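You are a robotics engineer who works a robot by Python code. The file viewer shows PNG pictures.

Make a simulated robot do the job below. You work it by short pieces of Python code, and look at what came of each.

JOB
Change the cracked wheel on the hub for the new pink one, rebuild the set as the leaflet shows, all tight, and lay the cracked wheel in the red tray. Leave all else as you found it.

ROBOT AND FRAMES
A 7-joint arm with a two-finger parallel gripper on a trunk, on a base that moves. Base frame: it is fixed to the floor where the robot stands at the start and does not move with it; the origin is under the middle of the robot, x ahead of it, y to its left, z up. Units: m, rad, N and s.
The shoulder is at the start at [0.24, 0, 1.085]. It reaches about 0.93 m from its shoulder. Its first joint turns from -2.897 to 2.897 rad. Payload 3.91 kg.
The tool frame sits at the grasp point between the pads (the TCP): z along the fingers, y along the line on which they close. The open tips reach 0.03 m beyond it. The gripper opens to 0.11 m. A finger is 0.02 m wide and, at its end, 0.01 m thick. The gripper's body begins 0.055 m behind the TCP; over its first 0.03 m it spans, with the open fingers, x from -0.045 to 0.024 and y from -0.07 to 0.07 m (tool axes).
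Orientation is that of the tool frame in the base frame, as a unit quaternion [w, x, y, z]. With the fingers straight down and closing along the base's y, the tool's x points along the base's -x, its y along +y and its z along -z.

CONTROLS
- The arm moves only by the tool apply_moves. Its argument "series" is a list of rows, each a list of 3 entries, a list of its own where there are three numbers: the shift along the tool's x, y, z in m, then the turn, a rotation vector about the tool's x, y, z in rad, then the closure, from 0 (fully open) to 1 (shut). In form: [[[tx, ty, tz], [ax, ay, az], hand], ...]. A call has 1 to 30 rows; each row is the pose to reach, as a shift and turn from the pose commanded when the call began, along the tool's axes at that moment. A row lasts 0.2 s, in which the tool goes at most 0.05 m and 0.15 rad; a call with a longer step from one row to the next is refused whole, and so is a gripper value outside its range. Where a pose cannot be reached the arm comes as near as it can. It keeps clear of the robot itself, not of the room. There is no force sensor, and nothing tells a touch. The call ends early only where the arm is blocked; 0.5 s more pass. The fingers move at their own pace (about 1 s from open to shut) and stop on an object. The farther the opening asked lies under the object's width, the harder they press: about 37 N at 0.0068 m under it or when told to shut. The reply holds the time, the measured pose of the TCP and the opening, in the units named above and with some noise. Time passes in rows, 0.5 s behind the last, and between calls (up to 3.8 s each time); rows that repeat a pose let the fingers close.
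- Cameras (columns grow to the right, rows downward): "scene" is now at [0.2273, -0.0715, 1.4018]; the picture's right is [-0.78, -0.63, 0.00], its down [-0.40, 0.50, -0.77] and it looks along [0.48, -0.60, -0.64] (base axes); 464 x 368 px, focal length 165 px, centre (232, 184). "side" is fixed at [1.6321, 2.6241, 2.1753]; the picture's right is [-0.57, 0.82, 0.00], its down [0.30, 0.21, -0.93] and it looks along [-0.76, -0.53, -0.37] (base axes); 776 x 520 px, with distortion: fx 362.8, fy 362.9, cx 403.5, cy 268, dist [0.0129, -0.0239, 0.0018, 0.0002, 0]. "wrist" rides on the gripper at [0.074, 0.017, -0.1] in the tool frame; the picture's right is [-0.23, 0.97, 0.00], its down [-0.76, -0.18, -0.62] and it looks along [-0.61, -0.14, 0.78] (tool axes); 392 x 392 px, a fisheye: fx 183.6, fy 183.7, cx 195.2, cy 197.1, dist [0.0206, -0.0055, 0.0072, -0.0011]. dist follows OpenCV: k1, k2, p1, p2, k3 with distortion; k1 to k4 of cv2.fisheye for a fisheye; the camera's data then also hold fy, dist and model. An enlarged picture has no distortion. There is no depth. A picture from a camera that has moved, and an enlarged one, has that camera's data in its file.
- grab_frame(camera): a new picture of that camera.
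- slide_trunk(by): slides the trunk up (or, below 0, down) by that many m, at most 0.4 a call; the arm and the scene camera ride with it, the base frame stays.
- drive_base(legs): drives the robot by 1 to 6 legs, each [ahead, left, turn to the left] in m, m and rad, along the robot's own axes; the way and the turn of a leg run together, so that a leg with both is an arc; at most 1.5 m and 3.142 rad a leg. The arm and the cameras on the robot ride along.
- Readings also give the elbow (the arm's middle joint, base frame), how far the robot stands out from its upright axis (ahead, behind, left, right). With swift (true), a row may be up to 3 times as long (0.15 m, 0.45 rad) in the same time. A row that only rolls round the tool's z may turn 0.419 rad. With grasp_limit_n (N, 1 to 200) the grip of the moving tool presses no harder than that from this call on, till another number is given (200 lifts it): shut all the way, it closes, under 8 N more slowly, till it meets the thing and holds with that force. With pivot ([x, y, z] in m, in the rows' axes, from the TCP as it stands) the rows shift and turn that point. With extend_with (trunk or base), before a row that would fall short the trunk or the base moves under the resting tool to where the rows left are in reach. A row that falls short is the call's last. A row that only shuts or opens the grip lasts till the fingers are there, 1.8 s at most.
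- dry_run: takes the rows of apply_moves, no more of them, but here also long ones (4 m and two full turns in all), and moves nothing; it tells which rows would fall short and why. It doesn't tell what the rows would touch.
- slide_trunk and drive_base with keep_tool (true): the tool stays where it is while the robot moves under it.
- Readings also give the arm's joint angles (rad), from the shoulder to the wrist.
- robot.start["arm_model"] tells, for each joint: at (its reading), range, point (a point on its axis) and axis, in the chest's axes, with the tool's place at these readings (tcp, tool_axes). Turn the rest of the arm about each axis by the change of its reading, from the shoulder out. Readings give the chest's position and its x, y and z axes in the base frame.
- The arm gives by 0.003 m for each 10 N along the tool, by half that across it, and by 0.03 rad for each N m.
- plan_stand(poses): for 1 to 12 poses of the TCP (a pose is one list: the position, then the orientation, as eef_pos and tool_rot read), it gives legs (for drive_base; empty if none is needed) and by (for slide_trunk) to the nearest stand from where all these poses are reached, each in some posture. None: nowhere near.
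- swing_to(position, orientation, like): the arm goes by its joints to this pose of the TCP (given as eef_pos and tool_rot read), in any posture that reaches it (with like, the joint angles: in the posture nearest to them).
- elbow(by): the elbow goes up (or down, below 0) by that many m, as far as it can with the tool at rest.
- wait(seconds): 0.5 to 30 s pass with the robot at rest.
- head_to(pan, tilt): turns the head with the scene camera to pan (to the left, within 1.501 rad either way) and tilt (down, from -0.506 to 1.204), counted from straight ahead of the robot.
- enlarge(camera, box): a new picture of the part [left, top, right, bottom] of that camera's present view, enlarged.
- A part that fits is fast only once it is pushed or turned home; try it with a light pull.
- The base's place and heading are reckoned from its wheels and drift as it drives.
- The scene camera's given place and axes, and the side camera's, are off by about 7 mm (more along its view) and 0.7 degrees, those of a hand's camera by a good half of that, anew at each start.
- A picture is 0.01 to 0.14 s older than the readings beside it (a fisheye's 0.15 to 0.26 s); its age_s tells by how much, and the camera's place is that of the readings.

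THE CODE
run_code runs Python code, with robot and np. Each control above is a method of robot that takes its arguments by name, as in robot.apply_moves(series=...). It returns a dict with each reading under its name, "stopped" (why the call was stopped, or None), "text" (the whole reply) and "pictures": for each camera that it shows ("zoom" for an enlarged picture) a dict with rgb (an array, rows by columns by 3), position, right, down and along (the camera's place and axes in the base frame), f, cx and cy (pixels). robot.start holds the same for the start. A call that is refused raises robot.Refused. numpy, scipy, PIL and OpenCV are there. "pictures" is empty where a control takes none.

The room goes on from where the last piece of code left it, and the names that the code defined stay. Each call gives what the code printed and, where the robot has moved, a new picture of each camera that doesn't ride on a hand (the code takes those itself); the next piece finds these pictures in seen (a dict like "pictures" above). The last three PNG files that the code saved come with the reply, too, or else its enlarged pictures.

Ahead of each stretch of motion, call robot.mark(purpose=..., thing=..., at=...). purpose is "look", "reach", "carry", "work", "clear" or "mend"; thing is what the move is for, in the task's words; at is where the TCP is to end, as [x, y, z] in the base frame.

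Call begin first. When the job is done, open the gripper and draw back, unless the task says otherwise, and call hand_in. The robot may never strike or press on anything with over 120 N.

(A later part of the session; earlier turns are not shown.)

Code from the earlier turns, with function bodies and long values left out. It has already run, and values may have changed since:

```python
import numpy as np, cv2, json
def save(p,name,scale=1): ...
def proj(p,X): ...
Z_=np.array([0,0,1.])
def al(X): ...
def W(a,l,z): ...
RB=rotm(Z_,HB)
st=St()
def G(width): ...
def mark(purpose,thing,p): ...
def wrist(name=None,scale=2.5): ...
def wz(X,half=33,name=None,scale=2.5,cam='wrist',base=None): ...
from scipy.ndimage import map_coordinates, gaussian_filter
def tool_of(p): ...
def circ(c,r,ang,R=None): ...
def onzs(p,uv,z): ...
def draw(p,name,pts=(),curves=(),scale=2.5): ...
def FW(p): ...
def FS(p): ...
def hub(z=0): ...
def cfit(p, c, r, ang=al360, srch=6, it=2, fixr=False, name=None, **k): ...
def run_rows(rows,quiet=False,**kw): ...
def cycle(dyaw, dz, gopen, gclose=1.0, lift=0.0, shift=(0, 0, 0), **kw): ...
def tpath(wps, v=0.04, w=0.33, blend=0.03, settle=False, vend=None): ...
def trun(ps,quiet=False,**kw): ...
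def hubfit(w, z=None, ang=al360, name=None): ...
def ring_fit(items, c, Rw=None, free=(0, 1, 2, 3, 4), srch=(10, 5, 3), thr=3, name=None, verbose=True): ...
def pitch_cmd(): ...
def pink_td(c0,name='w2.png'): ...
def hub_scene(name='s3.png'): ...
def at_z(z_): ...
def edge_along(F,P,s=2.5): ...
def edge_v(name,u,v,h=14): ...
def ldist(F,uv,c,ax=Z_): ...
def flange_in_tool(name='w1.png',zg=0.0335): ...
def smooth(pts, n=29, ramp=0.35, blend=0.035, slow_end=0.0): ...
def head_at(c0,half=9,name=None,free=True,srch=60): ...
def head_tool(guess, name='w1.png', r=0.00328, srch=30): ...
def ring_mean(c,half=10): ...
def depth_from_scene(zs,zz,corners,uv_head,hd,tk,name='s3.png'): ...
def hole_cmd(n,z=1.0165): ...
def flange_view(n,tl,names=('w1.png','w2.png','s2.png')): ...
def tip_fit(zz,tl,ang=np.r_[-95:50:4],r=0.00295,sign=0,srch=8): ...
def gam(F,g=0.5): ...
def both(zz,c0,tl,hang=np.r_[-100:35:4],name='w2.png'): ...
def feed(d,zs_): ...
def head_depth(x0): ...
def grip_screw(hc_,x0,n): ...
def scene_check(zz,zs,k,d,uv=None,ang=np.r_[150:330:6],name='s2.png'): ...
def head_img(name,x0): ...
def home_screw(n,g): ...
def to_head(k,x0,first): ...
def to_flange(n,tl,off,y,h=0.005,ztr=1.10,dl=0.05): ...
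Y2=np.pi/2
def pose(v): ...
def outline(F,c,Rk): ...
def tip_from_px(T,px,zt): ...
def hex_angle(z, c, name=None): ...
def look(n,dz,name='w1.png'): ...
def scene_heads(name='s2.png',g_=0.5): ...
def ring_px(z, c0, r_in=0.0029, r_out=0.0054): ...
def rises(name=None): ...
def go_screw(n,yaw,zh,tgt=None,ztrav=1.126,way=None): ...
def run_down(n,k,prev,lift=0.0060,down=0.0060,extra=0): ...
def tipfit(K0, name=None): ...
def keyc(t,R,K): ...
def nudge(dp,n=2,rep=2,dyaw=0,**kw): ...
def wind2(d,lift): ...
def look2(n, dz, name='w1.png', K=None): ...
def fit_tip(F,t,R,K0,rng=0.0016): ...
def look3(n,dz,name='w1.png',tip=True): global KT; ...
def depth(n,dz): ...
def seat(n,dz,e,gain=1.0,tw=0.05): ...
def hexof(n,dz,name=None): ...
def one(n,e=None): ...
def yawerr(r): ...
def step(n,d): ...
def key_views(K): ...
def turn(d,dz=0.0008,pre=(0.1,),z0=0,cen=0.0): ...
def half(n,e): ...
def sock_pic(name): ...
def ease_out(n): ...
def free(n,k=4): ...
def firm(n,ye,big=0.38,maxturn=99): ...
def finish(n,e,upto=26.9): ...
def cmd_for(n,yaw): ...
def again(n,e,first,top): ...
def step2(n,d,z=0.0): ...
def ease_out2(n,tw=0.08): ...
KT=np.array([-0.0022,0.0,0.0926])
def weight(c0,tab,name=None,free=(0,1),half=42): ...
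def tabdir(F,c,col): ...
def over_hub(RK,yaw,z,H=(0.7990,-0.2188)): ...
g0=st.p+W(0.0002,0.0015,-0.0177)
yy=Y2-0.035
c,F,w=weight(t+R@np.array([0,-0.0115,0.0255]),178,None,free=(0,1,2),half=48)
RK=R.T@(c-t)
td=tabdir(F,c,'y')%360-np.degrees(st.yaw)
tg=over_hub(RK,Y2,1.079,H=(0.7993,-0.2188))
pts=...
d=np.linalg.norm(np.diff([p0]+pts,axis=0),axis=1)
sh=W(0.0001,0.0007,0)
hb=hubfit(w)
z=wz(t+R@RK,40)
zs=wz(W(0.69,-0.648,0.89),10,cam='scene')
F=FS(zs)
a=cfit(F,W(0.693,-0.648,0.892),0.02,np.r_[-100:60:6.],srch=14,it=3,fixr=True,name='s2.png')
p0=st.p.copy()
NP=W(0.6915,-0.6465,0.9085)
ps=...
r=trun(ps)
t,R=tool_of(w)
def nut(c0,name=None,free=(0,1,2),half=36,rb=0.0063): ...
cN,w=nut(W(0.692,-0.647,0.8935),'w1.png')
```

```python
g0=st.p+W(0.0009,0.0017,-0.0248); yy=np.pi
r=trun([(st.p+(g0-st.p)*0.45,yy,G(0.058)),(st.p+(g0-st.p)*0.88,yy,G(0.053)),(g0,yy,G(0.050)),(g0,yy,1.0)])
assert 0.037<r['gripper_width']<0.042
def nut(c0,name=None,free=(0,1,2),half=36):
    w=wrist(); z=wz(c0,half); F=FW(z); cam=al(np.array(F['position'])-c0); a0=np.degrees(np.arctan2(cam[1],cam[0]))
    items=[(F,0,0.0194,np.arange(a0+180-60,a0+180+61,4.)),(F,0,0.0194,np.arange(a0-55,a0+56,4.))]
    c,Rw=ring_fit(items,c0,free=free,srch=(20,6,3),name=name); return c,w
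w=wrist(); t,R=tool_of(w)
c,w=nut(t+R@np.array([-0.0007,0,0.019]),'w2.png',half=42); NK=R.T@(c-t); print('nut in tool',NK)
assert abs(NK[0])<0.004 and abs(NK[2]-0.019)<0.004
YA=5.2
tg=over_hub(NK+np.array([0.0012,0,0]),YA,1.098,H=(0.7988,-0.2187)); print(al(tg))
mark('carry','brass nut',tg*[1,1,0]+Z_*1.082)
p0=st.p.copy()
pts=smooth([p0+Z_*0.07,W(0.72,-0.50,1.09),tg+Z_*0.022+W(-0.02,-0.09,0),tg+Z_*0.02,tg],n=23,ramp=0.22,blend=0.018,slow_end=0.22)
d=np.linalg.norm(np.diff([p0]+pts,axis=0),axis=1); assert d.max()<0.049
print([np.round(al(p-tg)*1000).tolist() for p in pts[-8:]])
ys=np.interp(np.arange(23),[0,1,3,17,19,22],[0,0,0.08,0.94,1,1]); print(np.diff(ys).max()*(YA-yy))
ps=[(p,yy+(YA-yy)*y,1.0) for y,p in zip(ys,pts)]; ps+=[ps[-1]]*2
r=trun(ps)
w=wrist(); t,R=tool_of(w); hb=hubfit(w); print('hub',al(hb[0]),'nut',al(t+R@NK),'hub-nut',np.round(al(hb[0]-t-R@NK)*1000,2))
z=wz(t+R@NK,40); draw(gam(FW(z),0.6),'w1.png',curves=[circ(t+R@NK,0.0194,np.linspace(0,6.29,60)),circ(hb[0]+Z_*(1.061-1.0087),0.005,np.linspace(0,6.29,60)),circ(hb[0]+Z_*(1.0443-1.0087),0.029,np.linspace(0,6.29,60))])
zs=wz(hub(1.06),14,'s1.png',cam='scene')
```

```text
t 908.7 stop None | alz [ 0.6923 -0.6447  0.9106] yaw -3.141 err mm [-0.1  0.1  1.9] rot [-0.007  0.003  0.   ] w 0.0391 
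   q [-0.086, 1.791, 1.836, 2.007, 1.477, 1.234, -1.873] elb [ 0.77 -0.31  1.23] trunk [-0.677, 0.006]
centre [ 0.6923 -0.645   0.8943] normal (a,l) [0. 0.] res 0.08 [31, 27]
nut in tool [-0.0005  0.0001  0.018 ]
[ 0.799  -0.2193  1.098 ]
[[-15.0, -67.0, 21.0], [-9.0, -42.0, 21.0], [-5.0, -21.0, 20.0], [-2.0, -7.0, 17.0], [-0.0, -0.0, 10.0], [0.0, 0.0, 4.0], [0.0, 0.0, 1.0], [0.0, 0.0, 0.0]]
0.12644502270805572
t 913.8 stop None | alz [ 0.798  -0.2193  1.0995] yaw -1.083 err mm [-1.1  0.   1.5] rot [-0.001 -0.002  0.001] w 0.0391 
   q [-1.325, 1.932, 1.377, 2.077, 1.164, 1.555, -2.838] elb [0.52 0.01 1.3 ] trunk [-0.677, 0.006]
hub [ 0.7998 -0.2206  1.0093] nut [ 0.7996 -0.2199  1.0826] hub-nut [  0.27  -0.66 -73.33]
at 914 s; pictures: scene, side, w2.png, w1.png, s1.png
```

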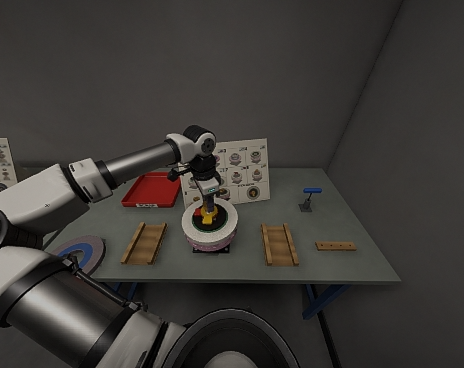

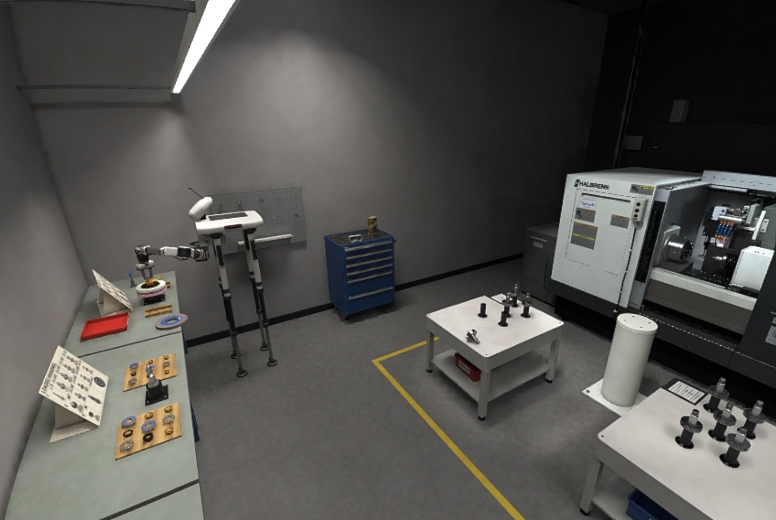

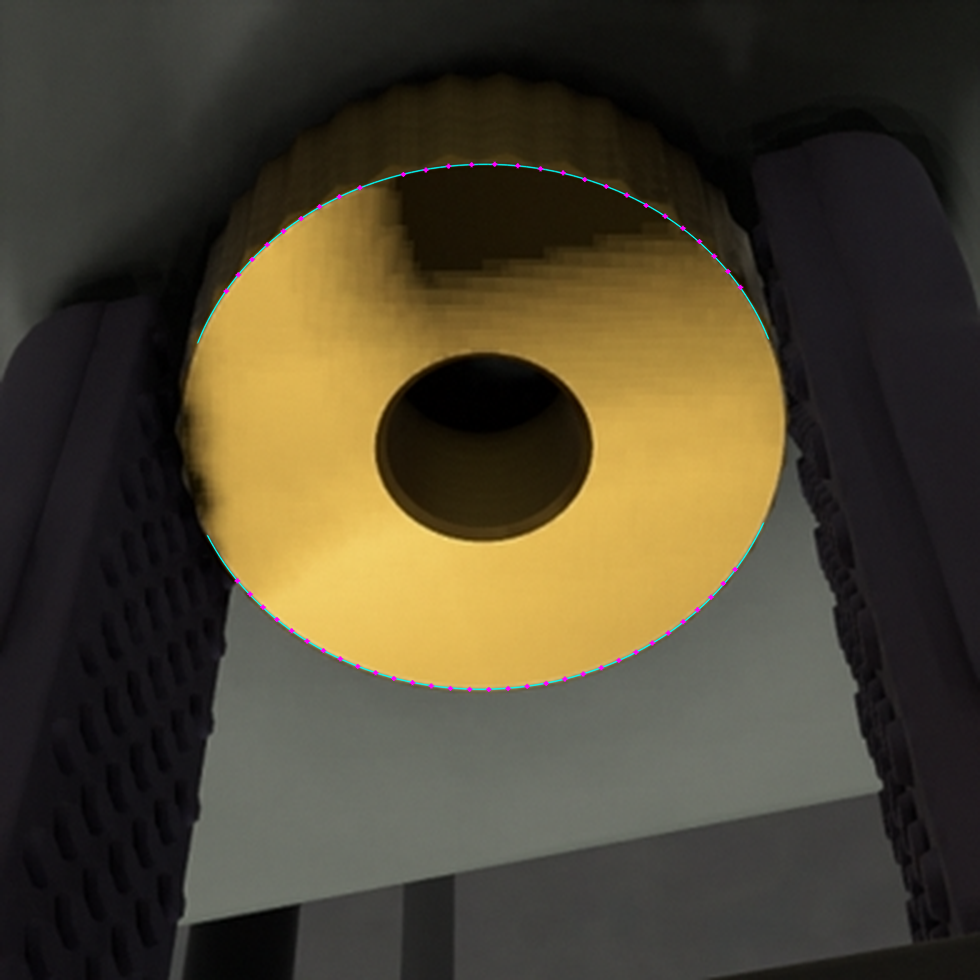

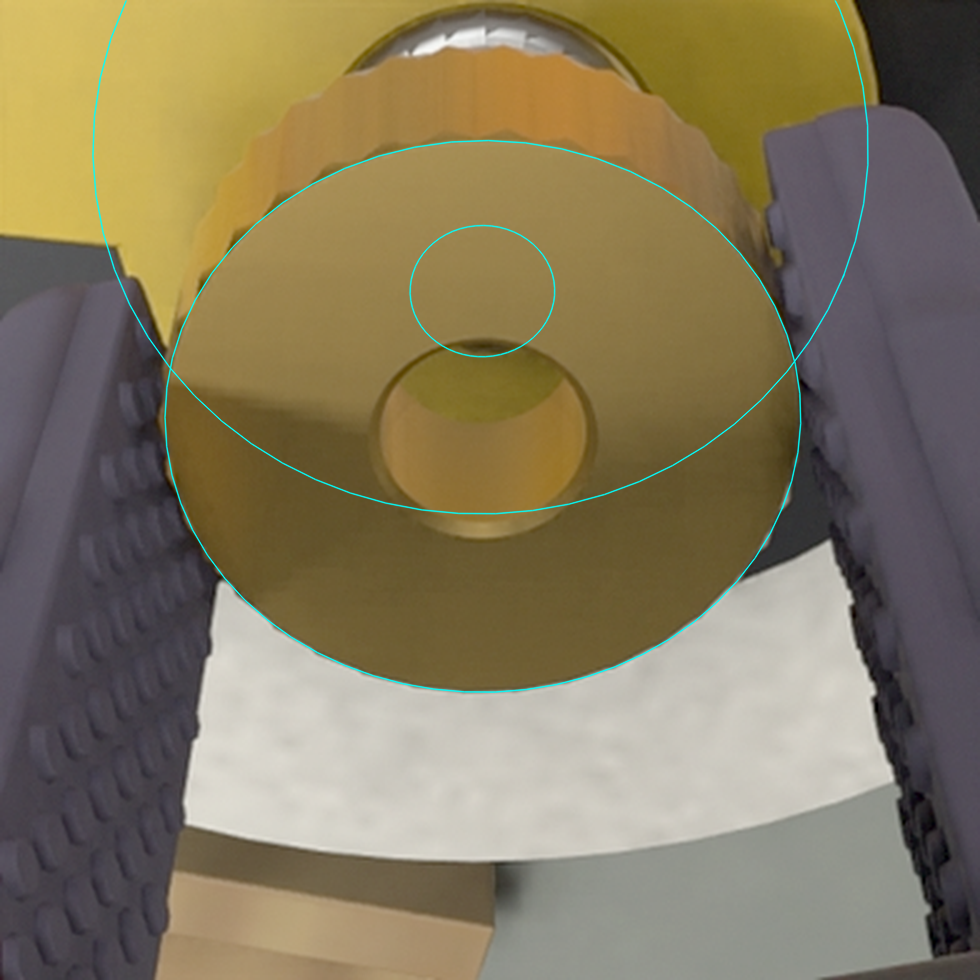

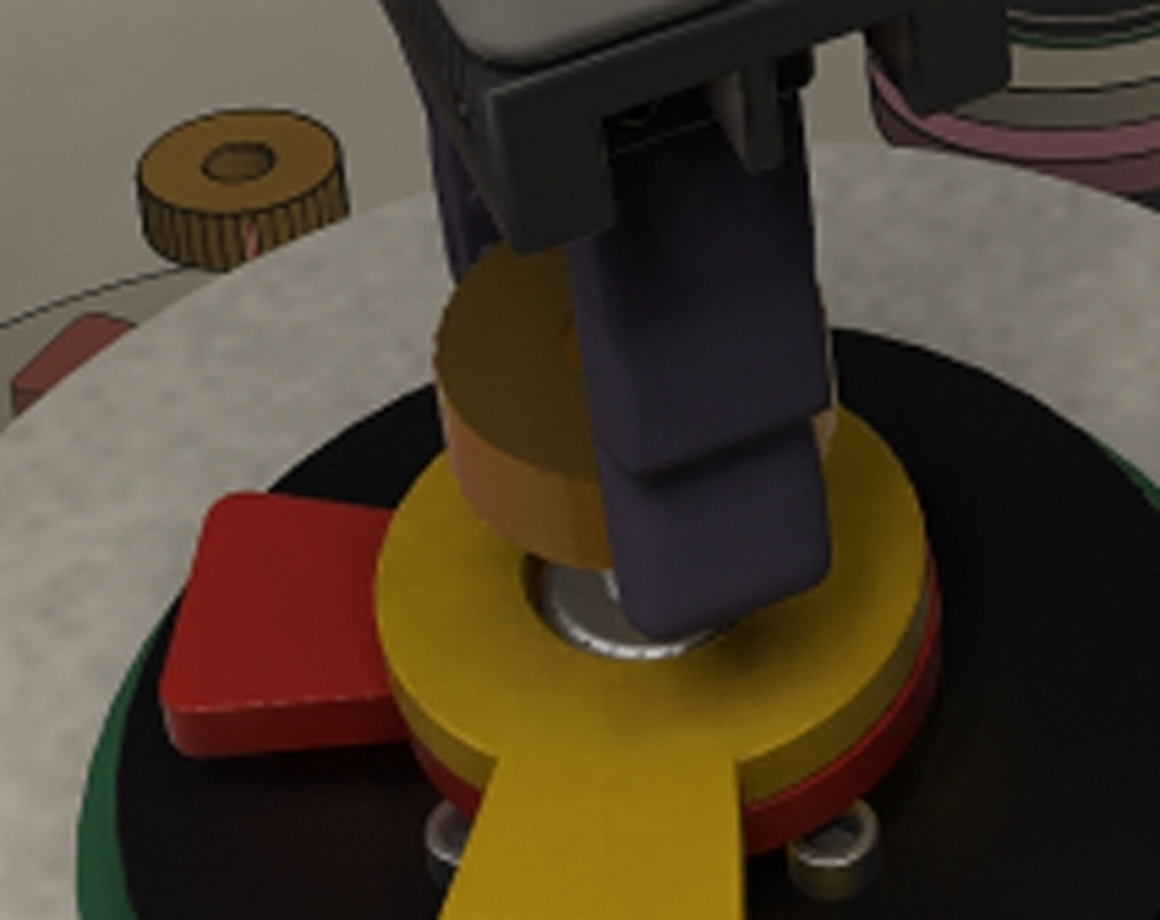

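```python
p0=st.p.copy(); sh=W(0.0001,-0.0002,0)
zs=[0.003,0.006,0.009,0.0125,0.0158,0.0178,0.0186,0.0186,0.0186]
r=trun([(p0+sh-Z_*z,YA,1.0) for z in zs])
def nut_h(name=None):
    w=wrist(); t,R=tool_of(w); hb=hubfit(w)
    c0=hb[0]*[1,1,0]+Z_*(hb[0][2]+NH[0]); c,w=nut(c0,name,half=40); NH[0]=(c-hb[0])[2]
    print('nut top above white %.1f (seated 50.4)'%(NH[0]*1000),'in tool',np.round(R.T@(c-t)*1000,1),'hub-nut',np.round(al(hb[0]-c)[:2]*1000,2)); return NH[0],R.T@(c-t)
NH=[0.0567]
nut_h('w1.png'); zs=wz(hub(1.06),14,'s1.png',cam='scene')
```

```text
t 915.7 stop None | alz [ 0.7988 -0.218   1.0858] yaw -1.083 err mm [-0.3  1.6  6.4] rot [ 0.001 -0.003  0.001] w 0.0391 
   q [-1.318, 1.906, 1.403, 2.093, 1.203, 1.543, -2.85] elb [0.52 0.01 1.29] trunk [-0.677, 0.006]
centre [ 0.801  -0.2181  1.0673] normal (a,l) [0. 0.] res 0.211 [31, 25]
nut top above white 58.6 (seated 50.4) in tool [-0.3  0.1 17.9] hub-nut [ 0.07 -1.35]
at 916 s; pictures: scene, side, w1.png, s1.png
```

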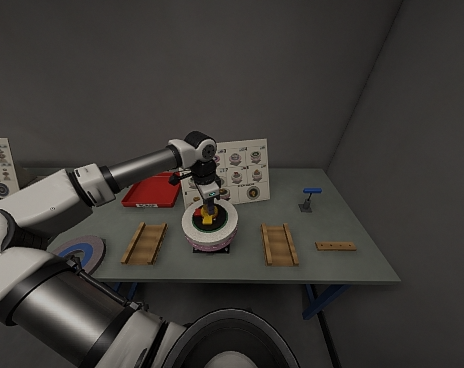

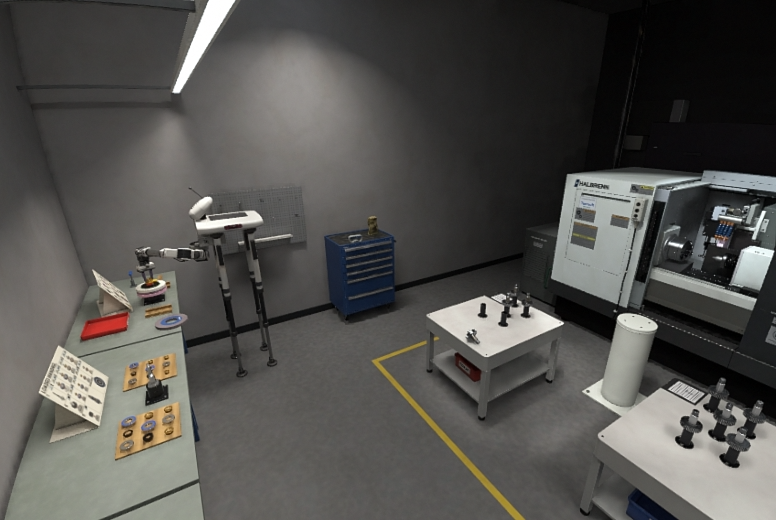

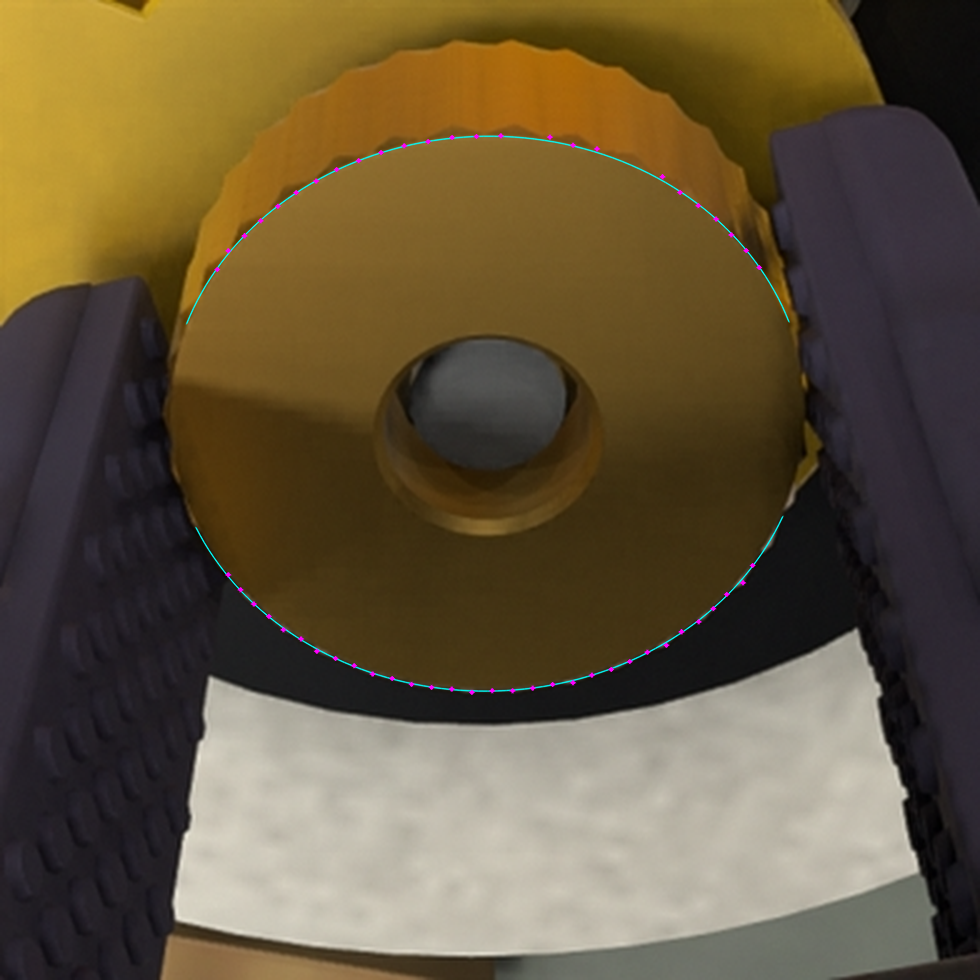

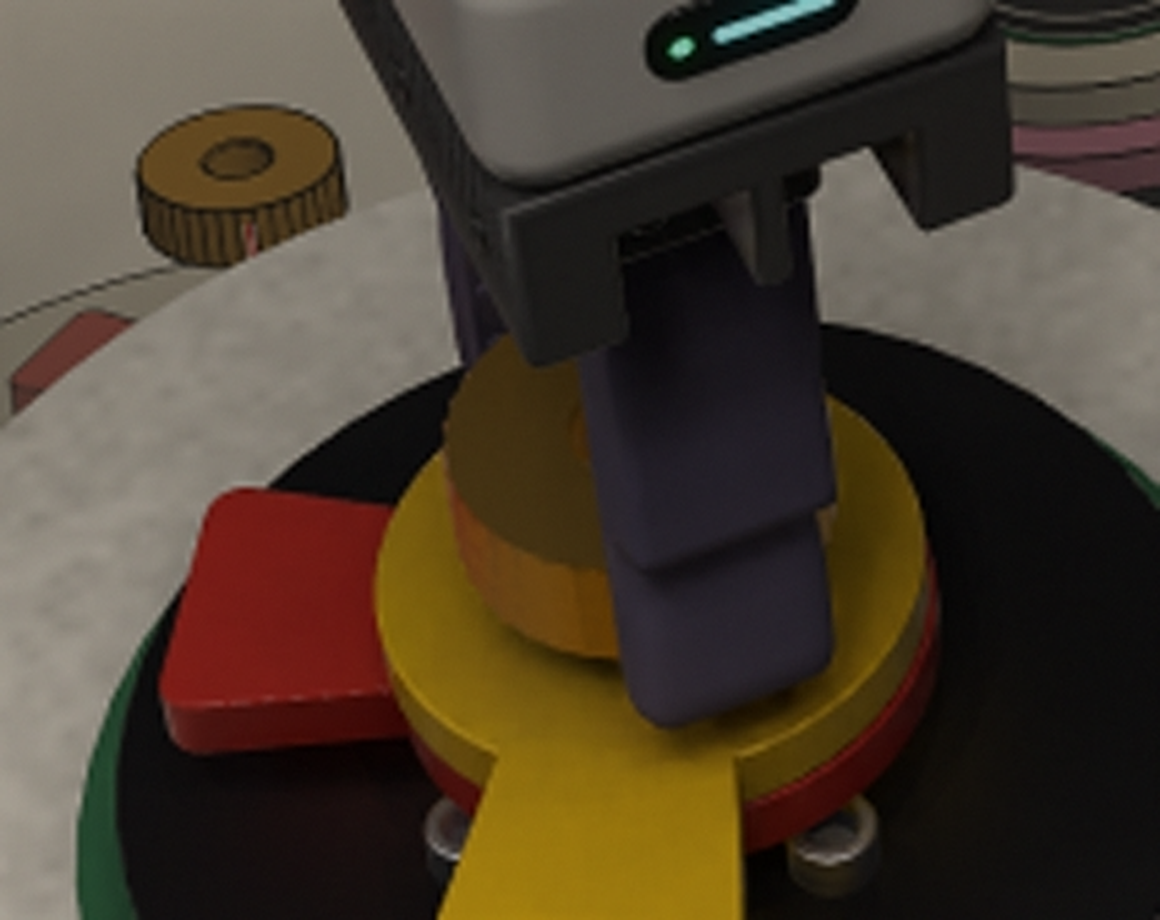

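```python
mark('work','brass nut',st.p)
KS=KT.copy(); KT=np.zeros(3)
r=turn(-0.5-st.yaw,0.0,pre=(0.08,0.3),z0=0.0); NT=5.7
robot_w=r['gripper_width']; h,k=nut_h('w1.png'); zs=wz(hub(1.06),14,'s1.png',cam='scene')
```

```text
t 919.5 stop None | alz [ 0.7988 -0.219   1.0827] yaw -0.497 err mm [-0.3  0.6  3.3] rot [-0.     0.     0.003] w 0.0391 
   q [-1.258, 1.665, 1.276, 2.091, 1.337, 1.778, 2.773] elb [0.54 0.02 1.21] trunk [-0.677, 0.006]
centre [ 0.7993 -0.2192  1.0664] normal (a,l) [0. 0.] res 0.315 [31, 25]
nut top above white 57.2 (seated 50.4) in tool [-0.2  0.1 17.7] hub-nut [ 0.73 -1.15]
at 920 s; pictures: scene, side, w1.png, s1.png
```

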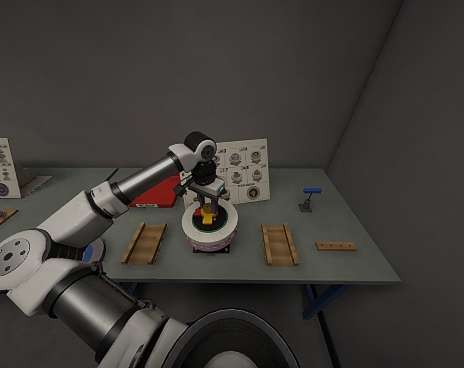

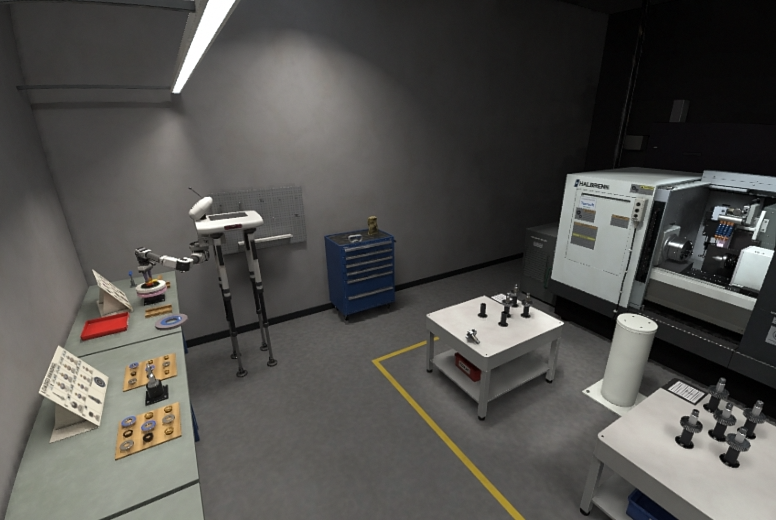

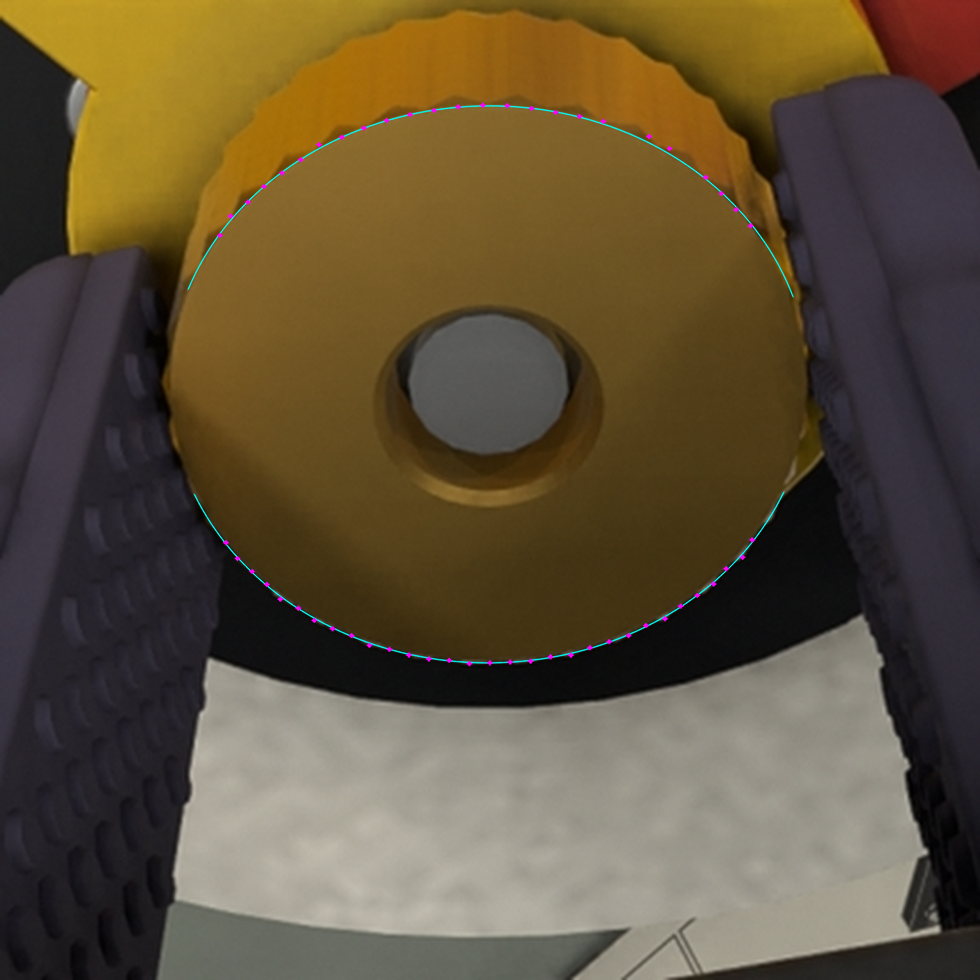

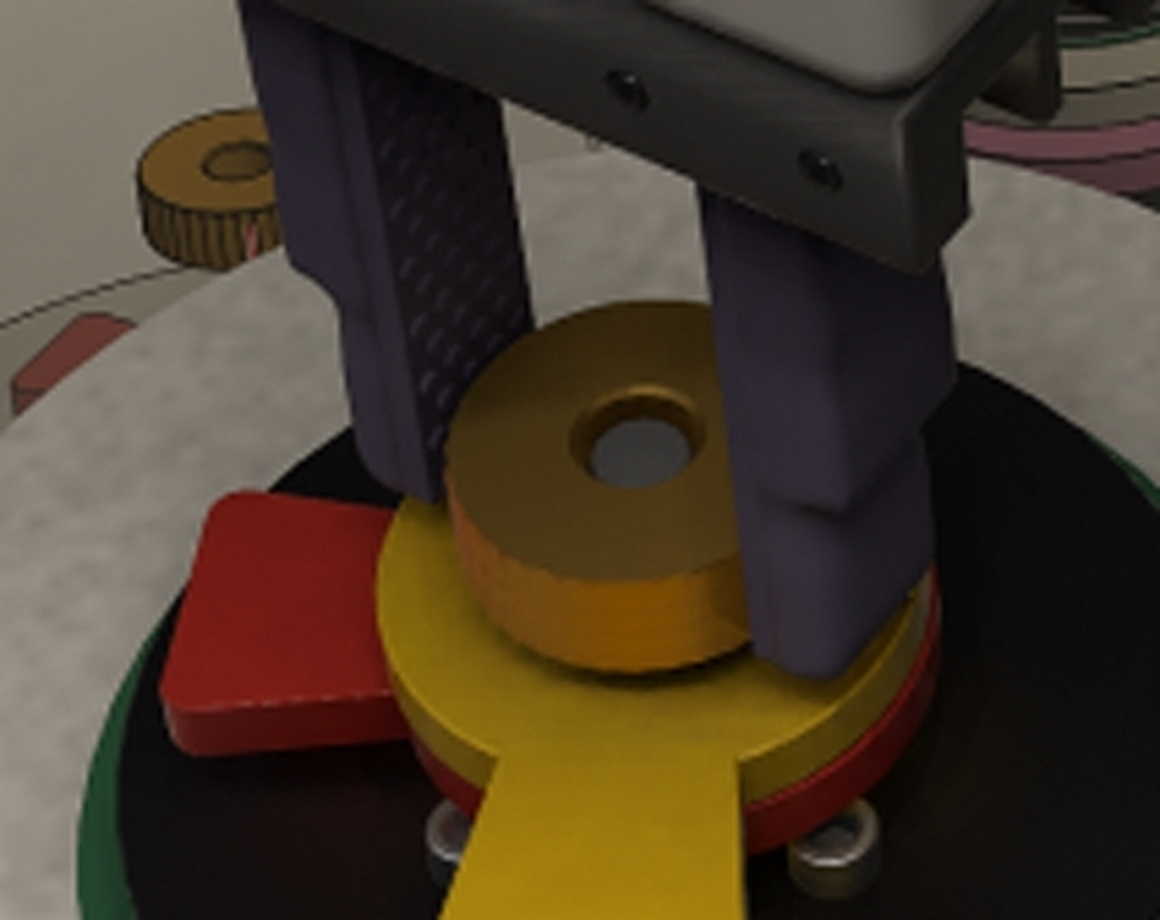

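```python
def tabs(name=None):
    z=wz(hub(1.04),16,cam='scene'); F=FS(z); rgb=F['rgb'].astype(float)
    z0=wz(hub(1.01),30,cam='scene'); ref=cfit(FS(z0),W(0.8013,-0.218,1.0087),0.066,np.r_[60:300:4.],srch=5,it=3,fixr=True,sign=1)[0]
    out=[]
    for m,zz,a0 in [((rgb[...,0]>2.2*rgb[...,1])&(rgb[...,0]>70),1.0363,90),((rgb[...,0]>3*rgb[...,2])&(rgb[...,1]>0.68*rgb[...,0])&(rgb[...,0]>90),1.0443,180)]:
        vv,uu=np.nonzero(m); Q=onzs(F,np.stack([uu+.5,vv+.5],1),zz); D=(Q-ref)@RB; rr=np.hypot(D[:,0],D[:,1]); s=(rr>0.040)&(rr<0.049)
        a=(np.degrees(np.arctan2(D[s,1],D[s,0]))-a0+180)%360-180; a=a[abs(a)<60]
        out.append((round(a0+np.percentile(a,1),1),round(a0+np.percentile(a,99),1)) if len(a)>20 else None)
    if name: save(F,name,2.5)
    return out
print(tabs())
for i,sz in enumerate([0.0008,0.0014,0.0014]):
    h0=NH[0]
    r=cycle(-5.7,-0.0014,G(0.048),shift=Z_*sz); assert not r['stopped']; NT+=5.7
    NH[0]-=0.0014; h,k=nut_h('w1.png'); print('turned',NT,'yaw err %.4f'%yawerr(r),tabs('s1.png'))
    if h0-h<0.0007 or yawerr(r)>0.009: print('check'); break
```

```text
[(np.float64(68.8), np.float64(112.3)), (np.float64(159.5), np.float64(197.2))]
t 927.2 stop None | alz [ 0.7993 -0.219   1.0813] yaw -0.501 err mm [0.1 0.5 2.5] rot [ 0.002  0.002 -0.001] w 0.0391 
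   q [-1.267, 1.703, 1.29, 2.087, 1.314, 1.749, 2.786] elb [0.54 0.03 1.22] trunk [-0.677, 0.006]
centre [ 0.8001 -0.2195  1.0647] normal (a,l) [0. 0.] res 0.299 [31, 22]
nut top above white 55.4 (seated 50.4) in tool [ 0.2  0.  16.7] hub-nut [ 0.57 -1.09]
turned 11.4 yaw err -0.0015 [(np.float64(69.0), np.float64(112.5)), (np.float64(159.5), np.float64(197.5))]
t 935.1 stop None | alz [ 0.7997 -0.2192  1.0809] yaw -0.499 err mm [0.5 0.4 2.1] rot [-0.    -0.002  0.001] w 0.0391 
   q [-1.257, 1.67, 1.267, 2.087, 1.333, 1.782, 2.775] elb [0.54 0.02 1.2 ] trunk [-0.672, 0.01]
centre [ 0.7998 -0.2181  1.0634] normal (a,l) [0. 0.] res 0.357 [31, 27]
nut top above white 54.2 (seated 50.4) in tool [ 0.7  0.1 17.6] hub-nut [ 0.62 -1.2 ]
turned 17.1 yaw err 0.0012 [(np.float64(68.8), np.float64(112.2)), (np.float64(159.4), np.float64(197.3))]
t 942.6 stop None | alz [ 0.7998 -0.2192  1.081 ] yaw -0.499 err mm [0.6 0.3 2.2] rot [ 0.002 -0.002  0.001] w 0.039 
   q [-1.264, 1.689, 1.274, 2.086, 1.319, 1.765, 2.78] elb [0.54 0.03 1.21] trunk [-0.672, 0.01]
centre [ 0.7997 -0.2182  1.0617] normal (a,l) [0. 0.] res 0.295 [30, 27]
nut top above white 52.4 (seated 50.4) in tool [ 0.9  0.  19.4] hub-nut [ 0.66 -1.18]
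turned 22.8 yaw err 0.0012 [(np.float64(69.0), np.float64(112.5)), (np.float64(159.8), np.float64(197.4))]
at 943 s; pictures: scene, side, w1.png, s1.png
```

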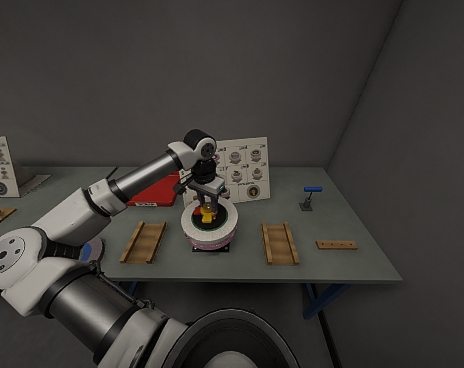

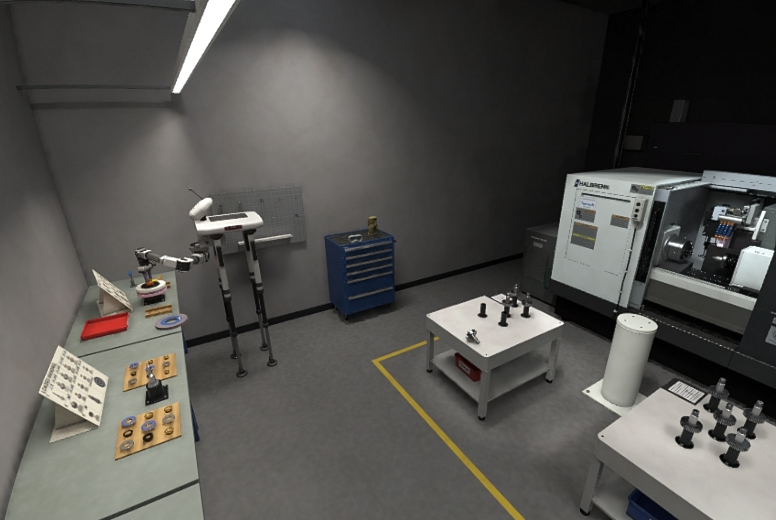

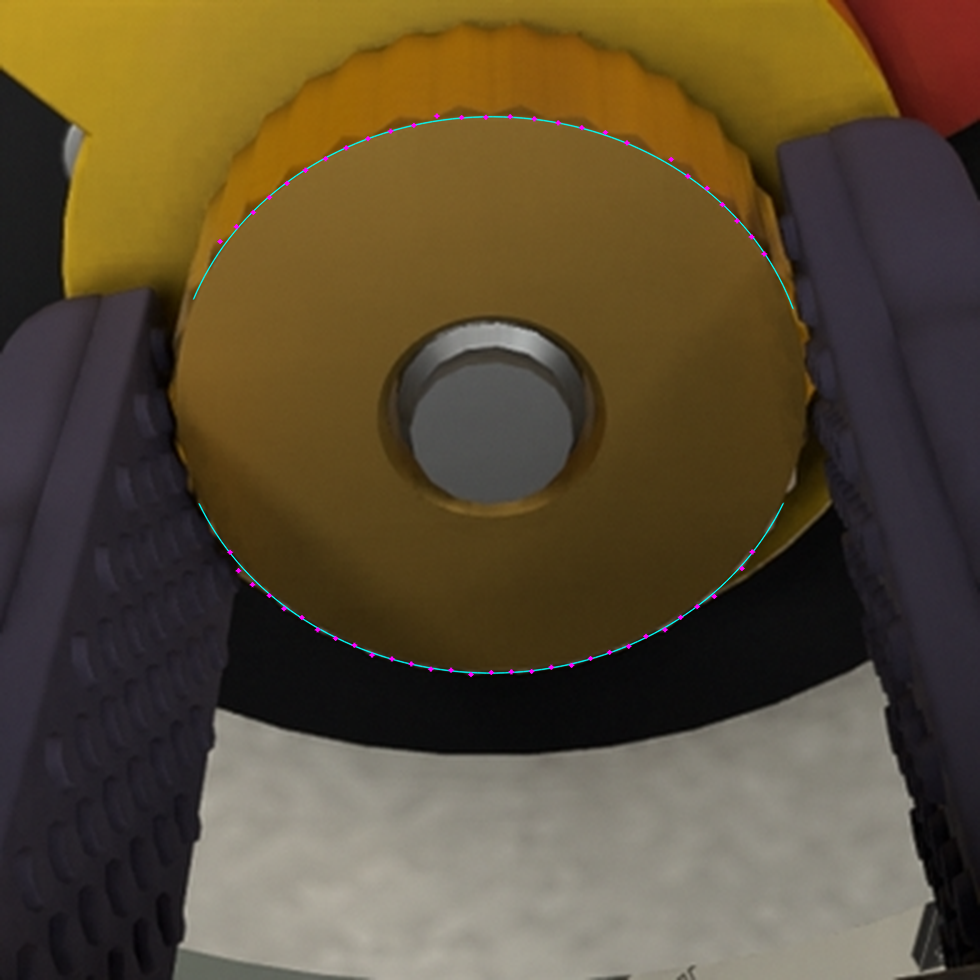

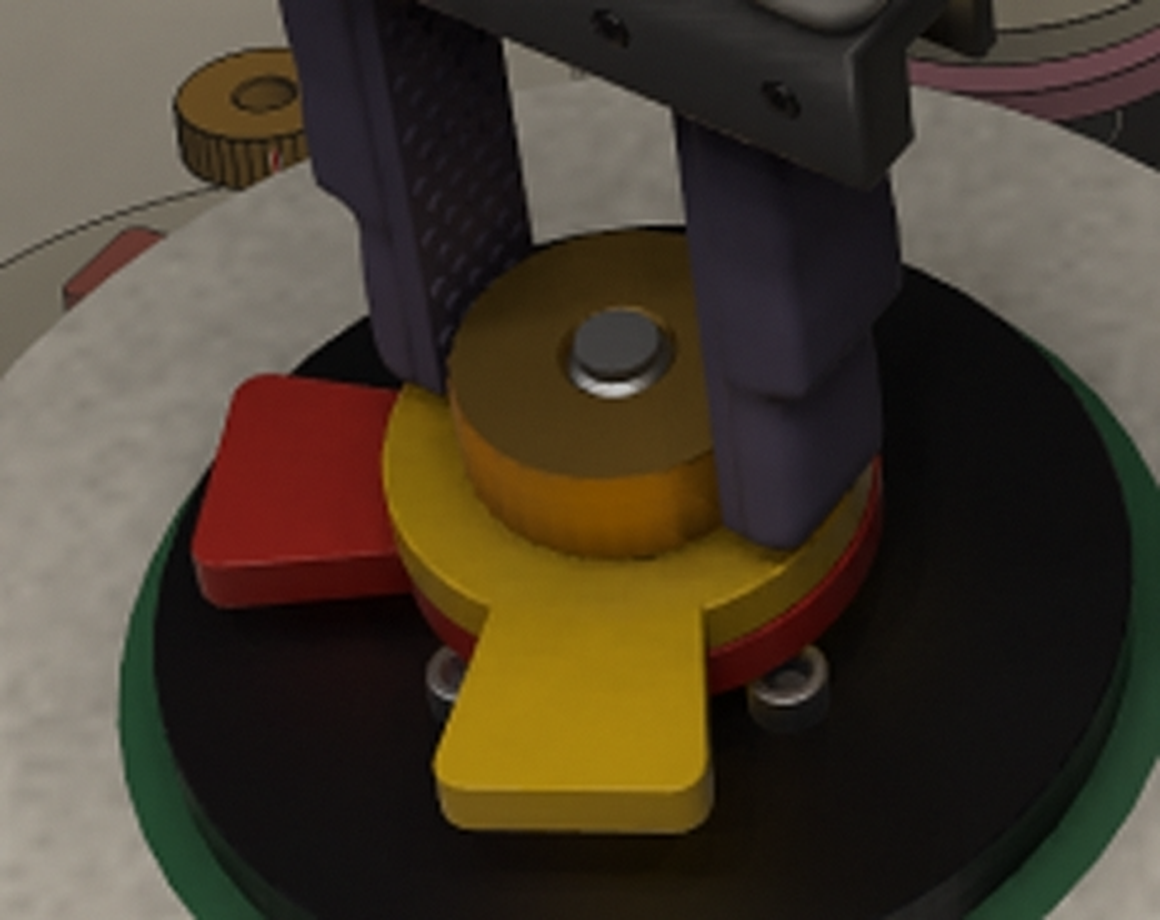

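```python
def knurl():
    w=wrist(); t,R=tool_of(w); c0=t+R@NKc; z=wz(c0,40); F=FW(z); img=np.log(F['rgb'].astype(float).mean(2)+10)
    a=np.radians(np.arange(-60,61,0.5)); prof=0
    for dz in (0.004,0.007,0.010):
        P=t+(NKc+np.stack([0.0197*np.cos(a),0.0197*np.sin(a),0*a+dz],1))@R.T; q=proj(F,P); prof=prof+map_coordinates(img,[q[:,1]-.5,q[:,0]-.5],order=1)
    prof=prof-gaussian_filter(prof,12)
    S=[abs(np.sum(prof*np.hanning(len(a))*np.exp(-1j*N*a))) for N in range(20,60)]; N=20+int(np.argmax(S)) if KN[0] is None else KN[0]; KN[0]=N
    return N,round(float(np.degrees(np.angle(np.sum(prof*np.hanning(len(a))*np.exp(-1j*N*a))))/N),1)
KN=[None]
n=14; s=np.arange(1,n+1)/n; go=G(0.048)
rows=[[[0,0,0],[0,0,0],go]]+[[[0,0,float(-0.0006*x)],[0,0,float(-5.7*x)],go] for x in s]+[[[0,0,-0.0006],[0,0,-5.7],1.0]]
rows+=[[[0,0,float(-0.0006+0.0005*x)],[0,0,float(-5.7+2.0*x)],1.0] for x in np.arange(1,6)/5]
r=run_rows(rows); st.yaw+=3.7; NT+=2.0
NH[0]-=0.0005; h,NKc=nut_h(); print(NT,'err %.4f'%yawerr(r),knurl(),tabs())
def nstep(d):
    global NT
    r=run_rows([[[0,0,0.00005],[0,0,float(d)],1.0]],quiet=True); assert not r['stopped']; st.yaw-=d; NT+=d
    ye=yawerr(r); tb=tabs(); print('turned %.2f yaw %.2f err %.4f w %.4f'%(NT,st.yaw,ye,r['gripper_width']),knurl(),[None if x is None else round(float(sum(x))/2,1) for x in tb]); return r,ye,tb
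for i in range(4):
    r,ye,tb=nstep(0.38)
    if ye>0.012 or (tb[1] and tb[1][1]<192): break
tabs('s1.png'); nut_h('w1.png')
```

```text
t 948.5 stop None | alz [ 0.7976 -0.2185  1.08  ] yaw -3.084 err mm [-1.5  1.1  1.1] rot [-0.003  0.003 -0.001] w 0.0389 
   q [-1.283, 1.742, 1.319, 2.093, 1.292, 1.702, -0.904] elb [0.54 0.03 1.23] trunk [-0.672, 0.01]
centre [ 0.8009 -0.2198  1.0604] normal (a,l) [0. 0.] res 0.143 [28, 27]
nut top above white 51.9 (seated 50.4) in tool [ 1.1  0.1 19.7] hub-nut [-1.65  0.32]
24.8 err -0.0012 (39, 3.8) [(np.float64(69.4), np.float64(113.2)), (np.float64(159.8), np.float64(197.5))]
turned 25.18 yaw 2.82 err 0.0012 w 0.0389 (39, 3.9) [91.2, 178.7]
turned 25.56 yaw 2.44 err 0.0067 w 0.0389 (39, 3.4) [91.0, 178.4]
turned 25.94 yaw 2.06 err 0.0173 w 0.0389 (39, -3.8) [90.2, 178.6]
centre [ 0.7992 -0.2192  1.0604] normal (a,l) [0. 0.] res 0.092 [30, 28]
nut top above white 51.5 (seated 50.4) in tool [ 0.4  0.1 19.9] hub-nut [-0.72  1.04]
at 950 s; pictures: scene, side, s1.png, w1.png
```

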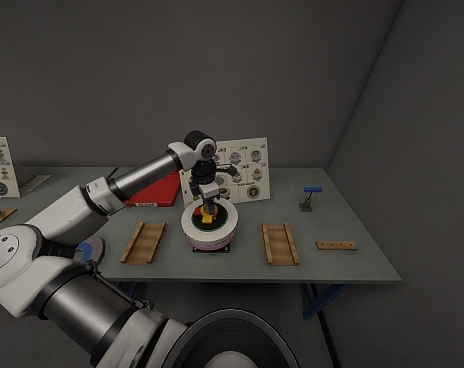

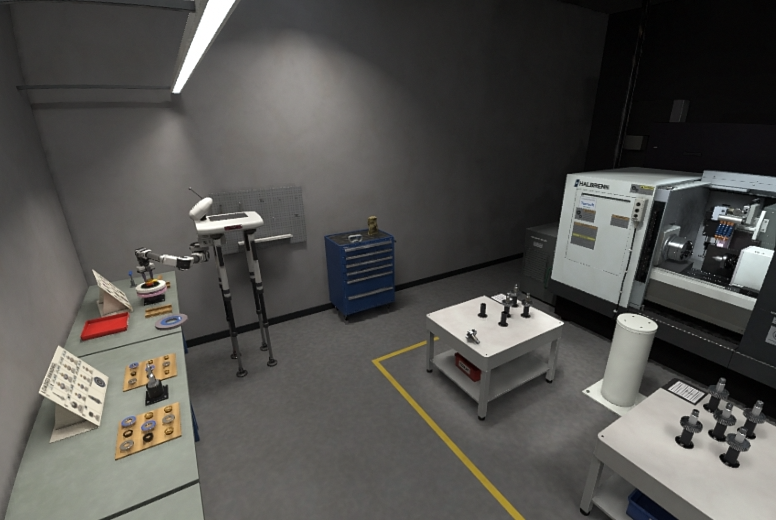

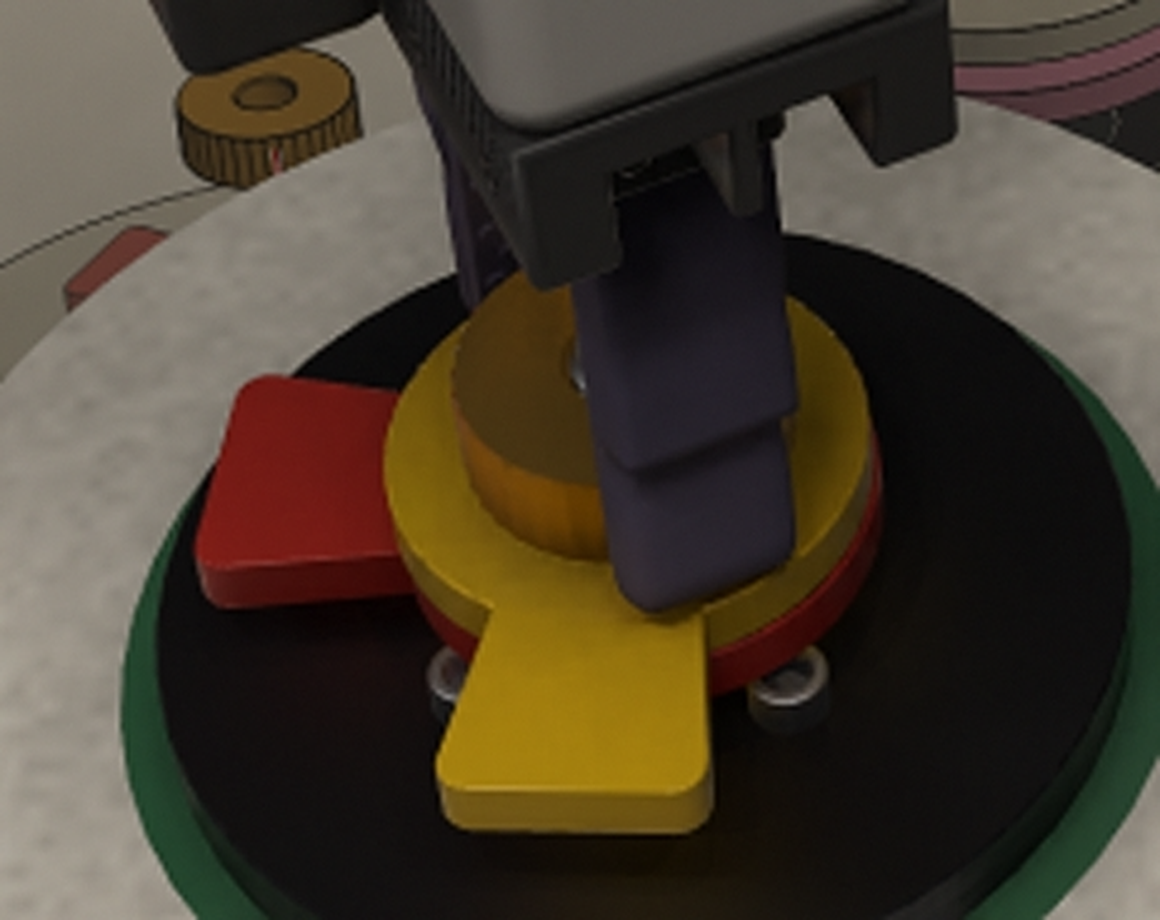

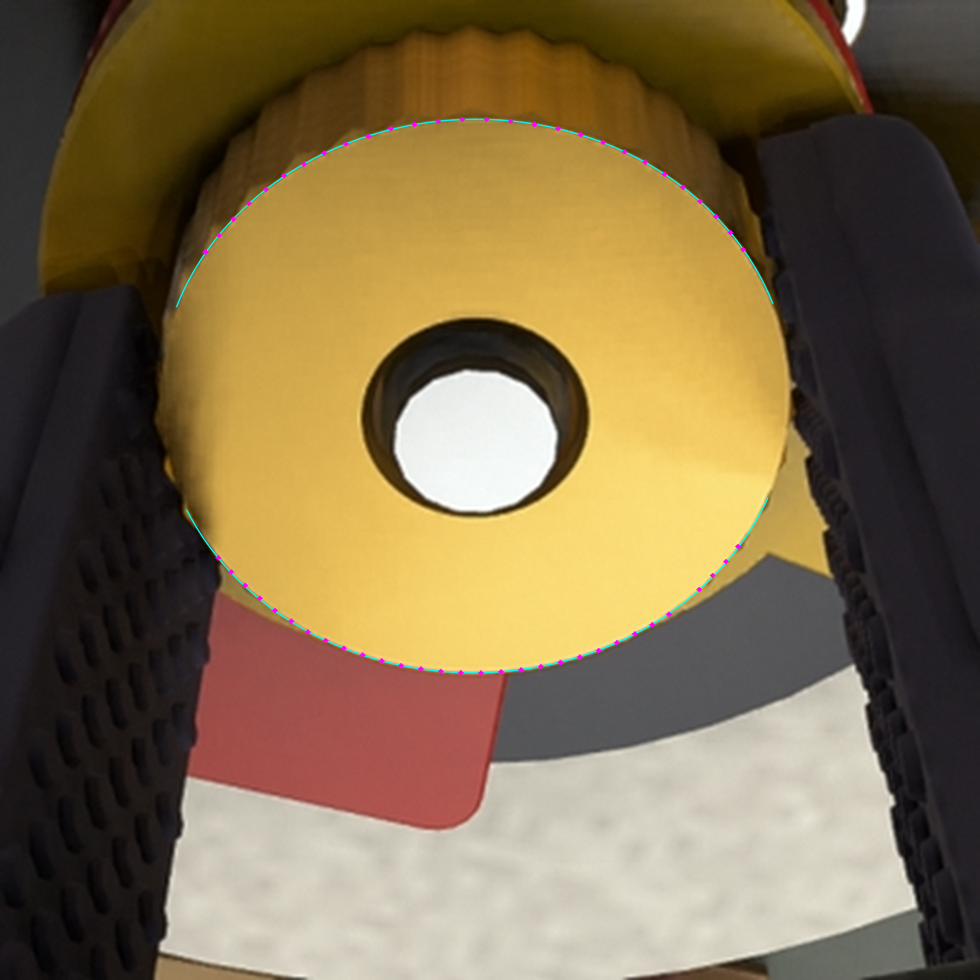

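```python
for i in range(2):
    r,ye,tb=nstep(0.24)
    if ye>0.04: break
nut_h('w1.png'); tabs('s1.png')
```

```text
turned 26.18 yaw 1.82 err 0.0153 w 0.0394 (39, 3.8) [90.0, 178.3]
turned 26.42 yaw 1.58 err 0.0100 w 0.0395 (39, 0.2) [88.4, 178.3]
centre [ 0.8    -0.219   1.0612] normal (a,l) [0. 0.] res 0.096 [28, 27]
nut top above white 51.7 (seated 50.4) in tool [-0.9  0.  19.6] hub-nut [0.   1.15]
at 952 s; pictures: scene, side, w1.png, s1.png
```

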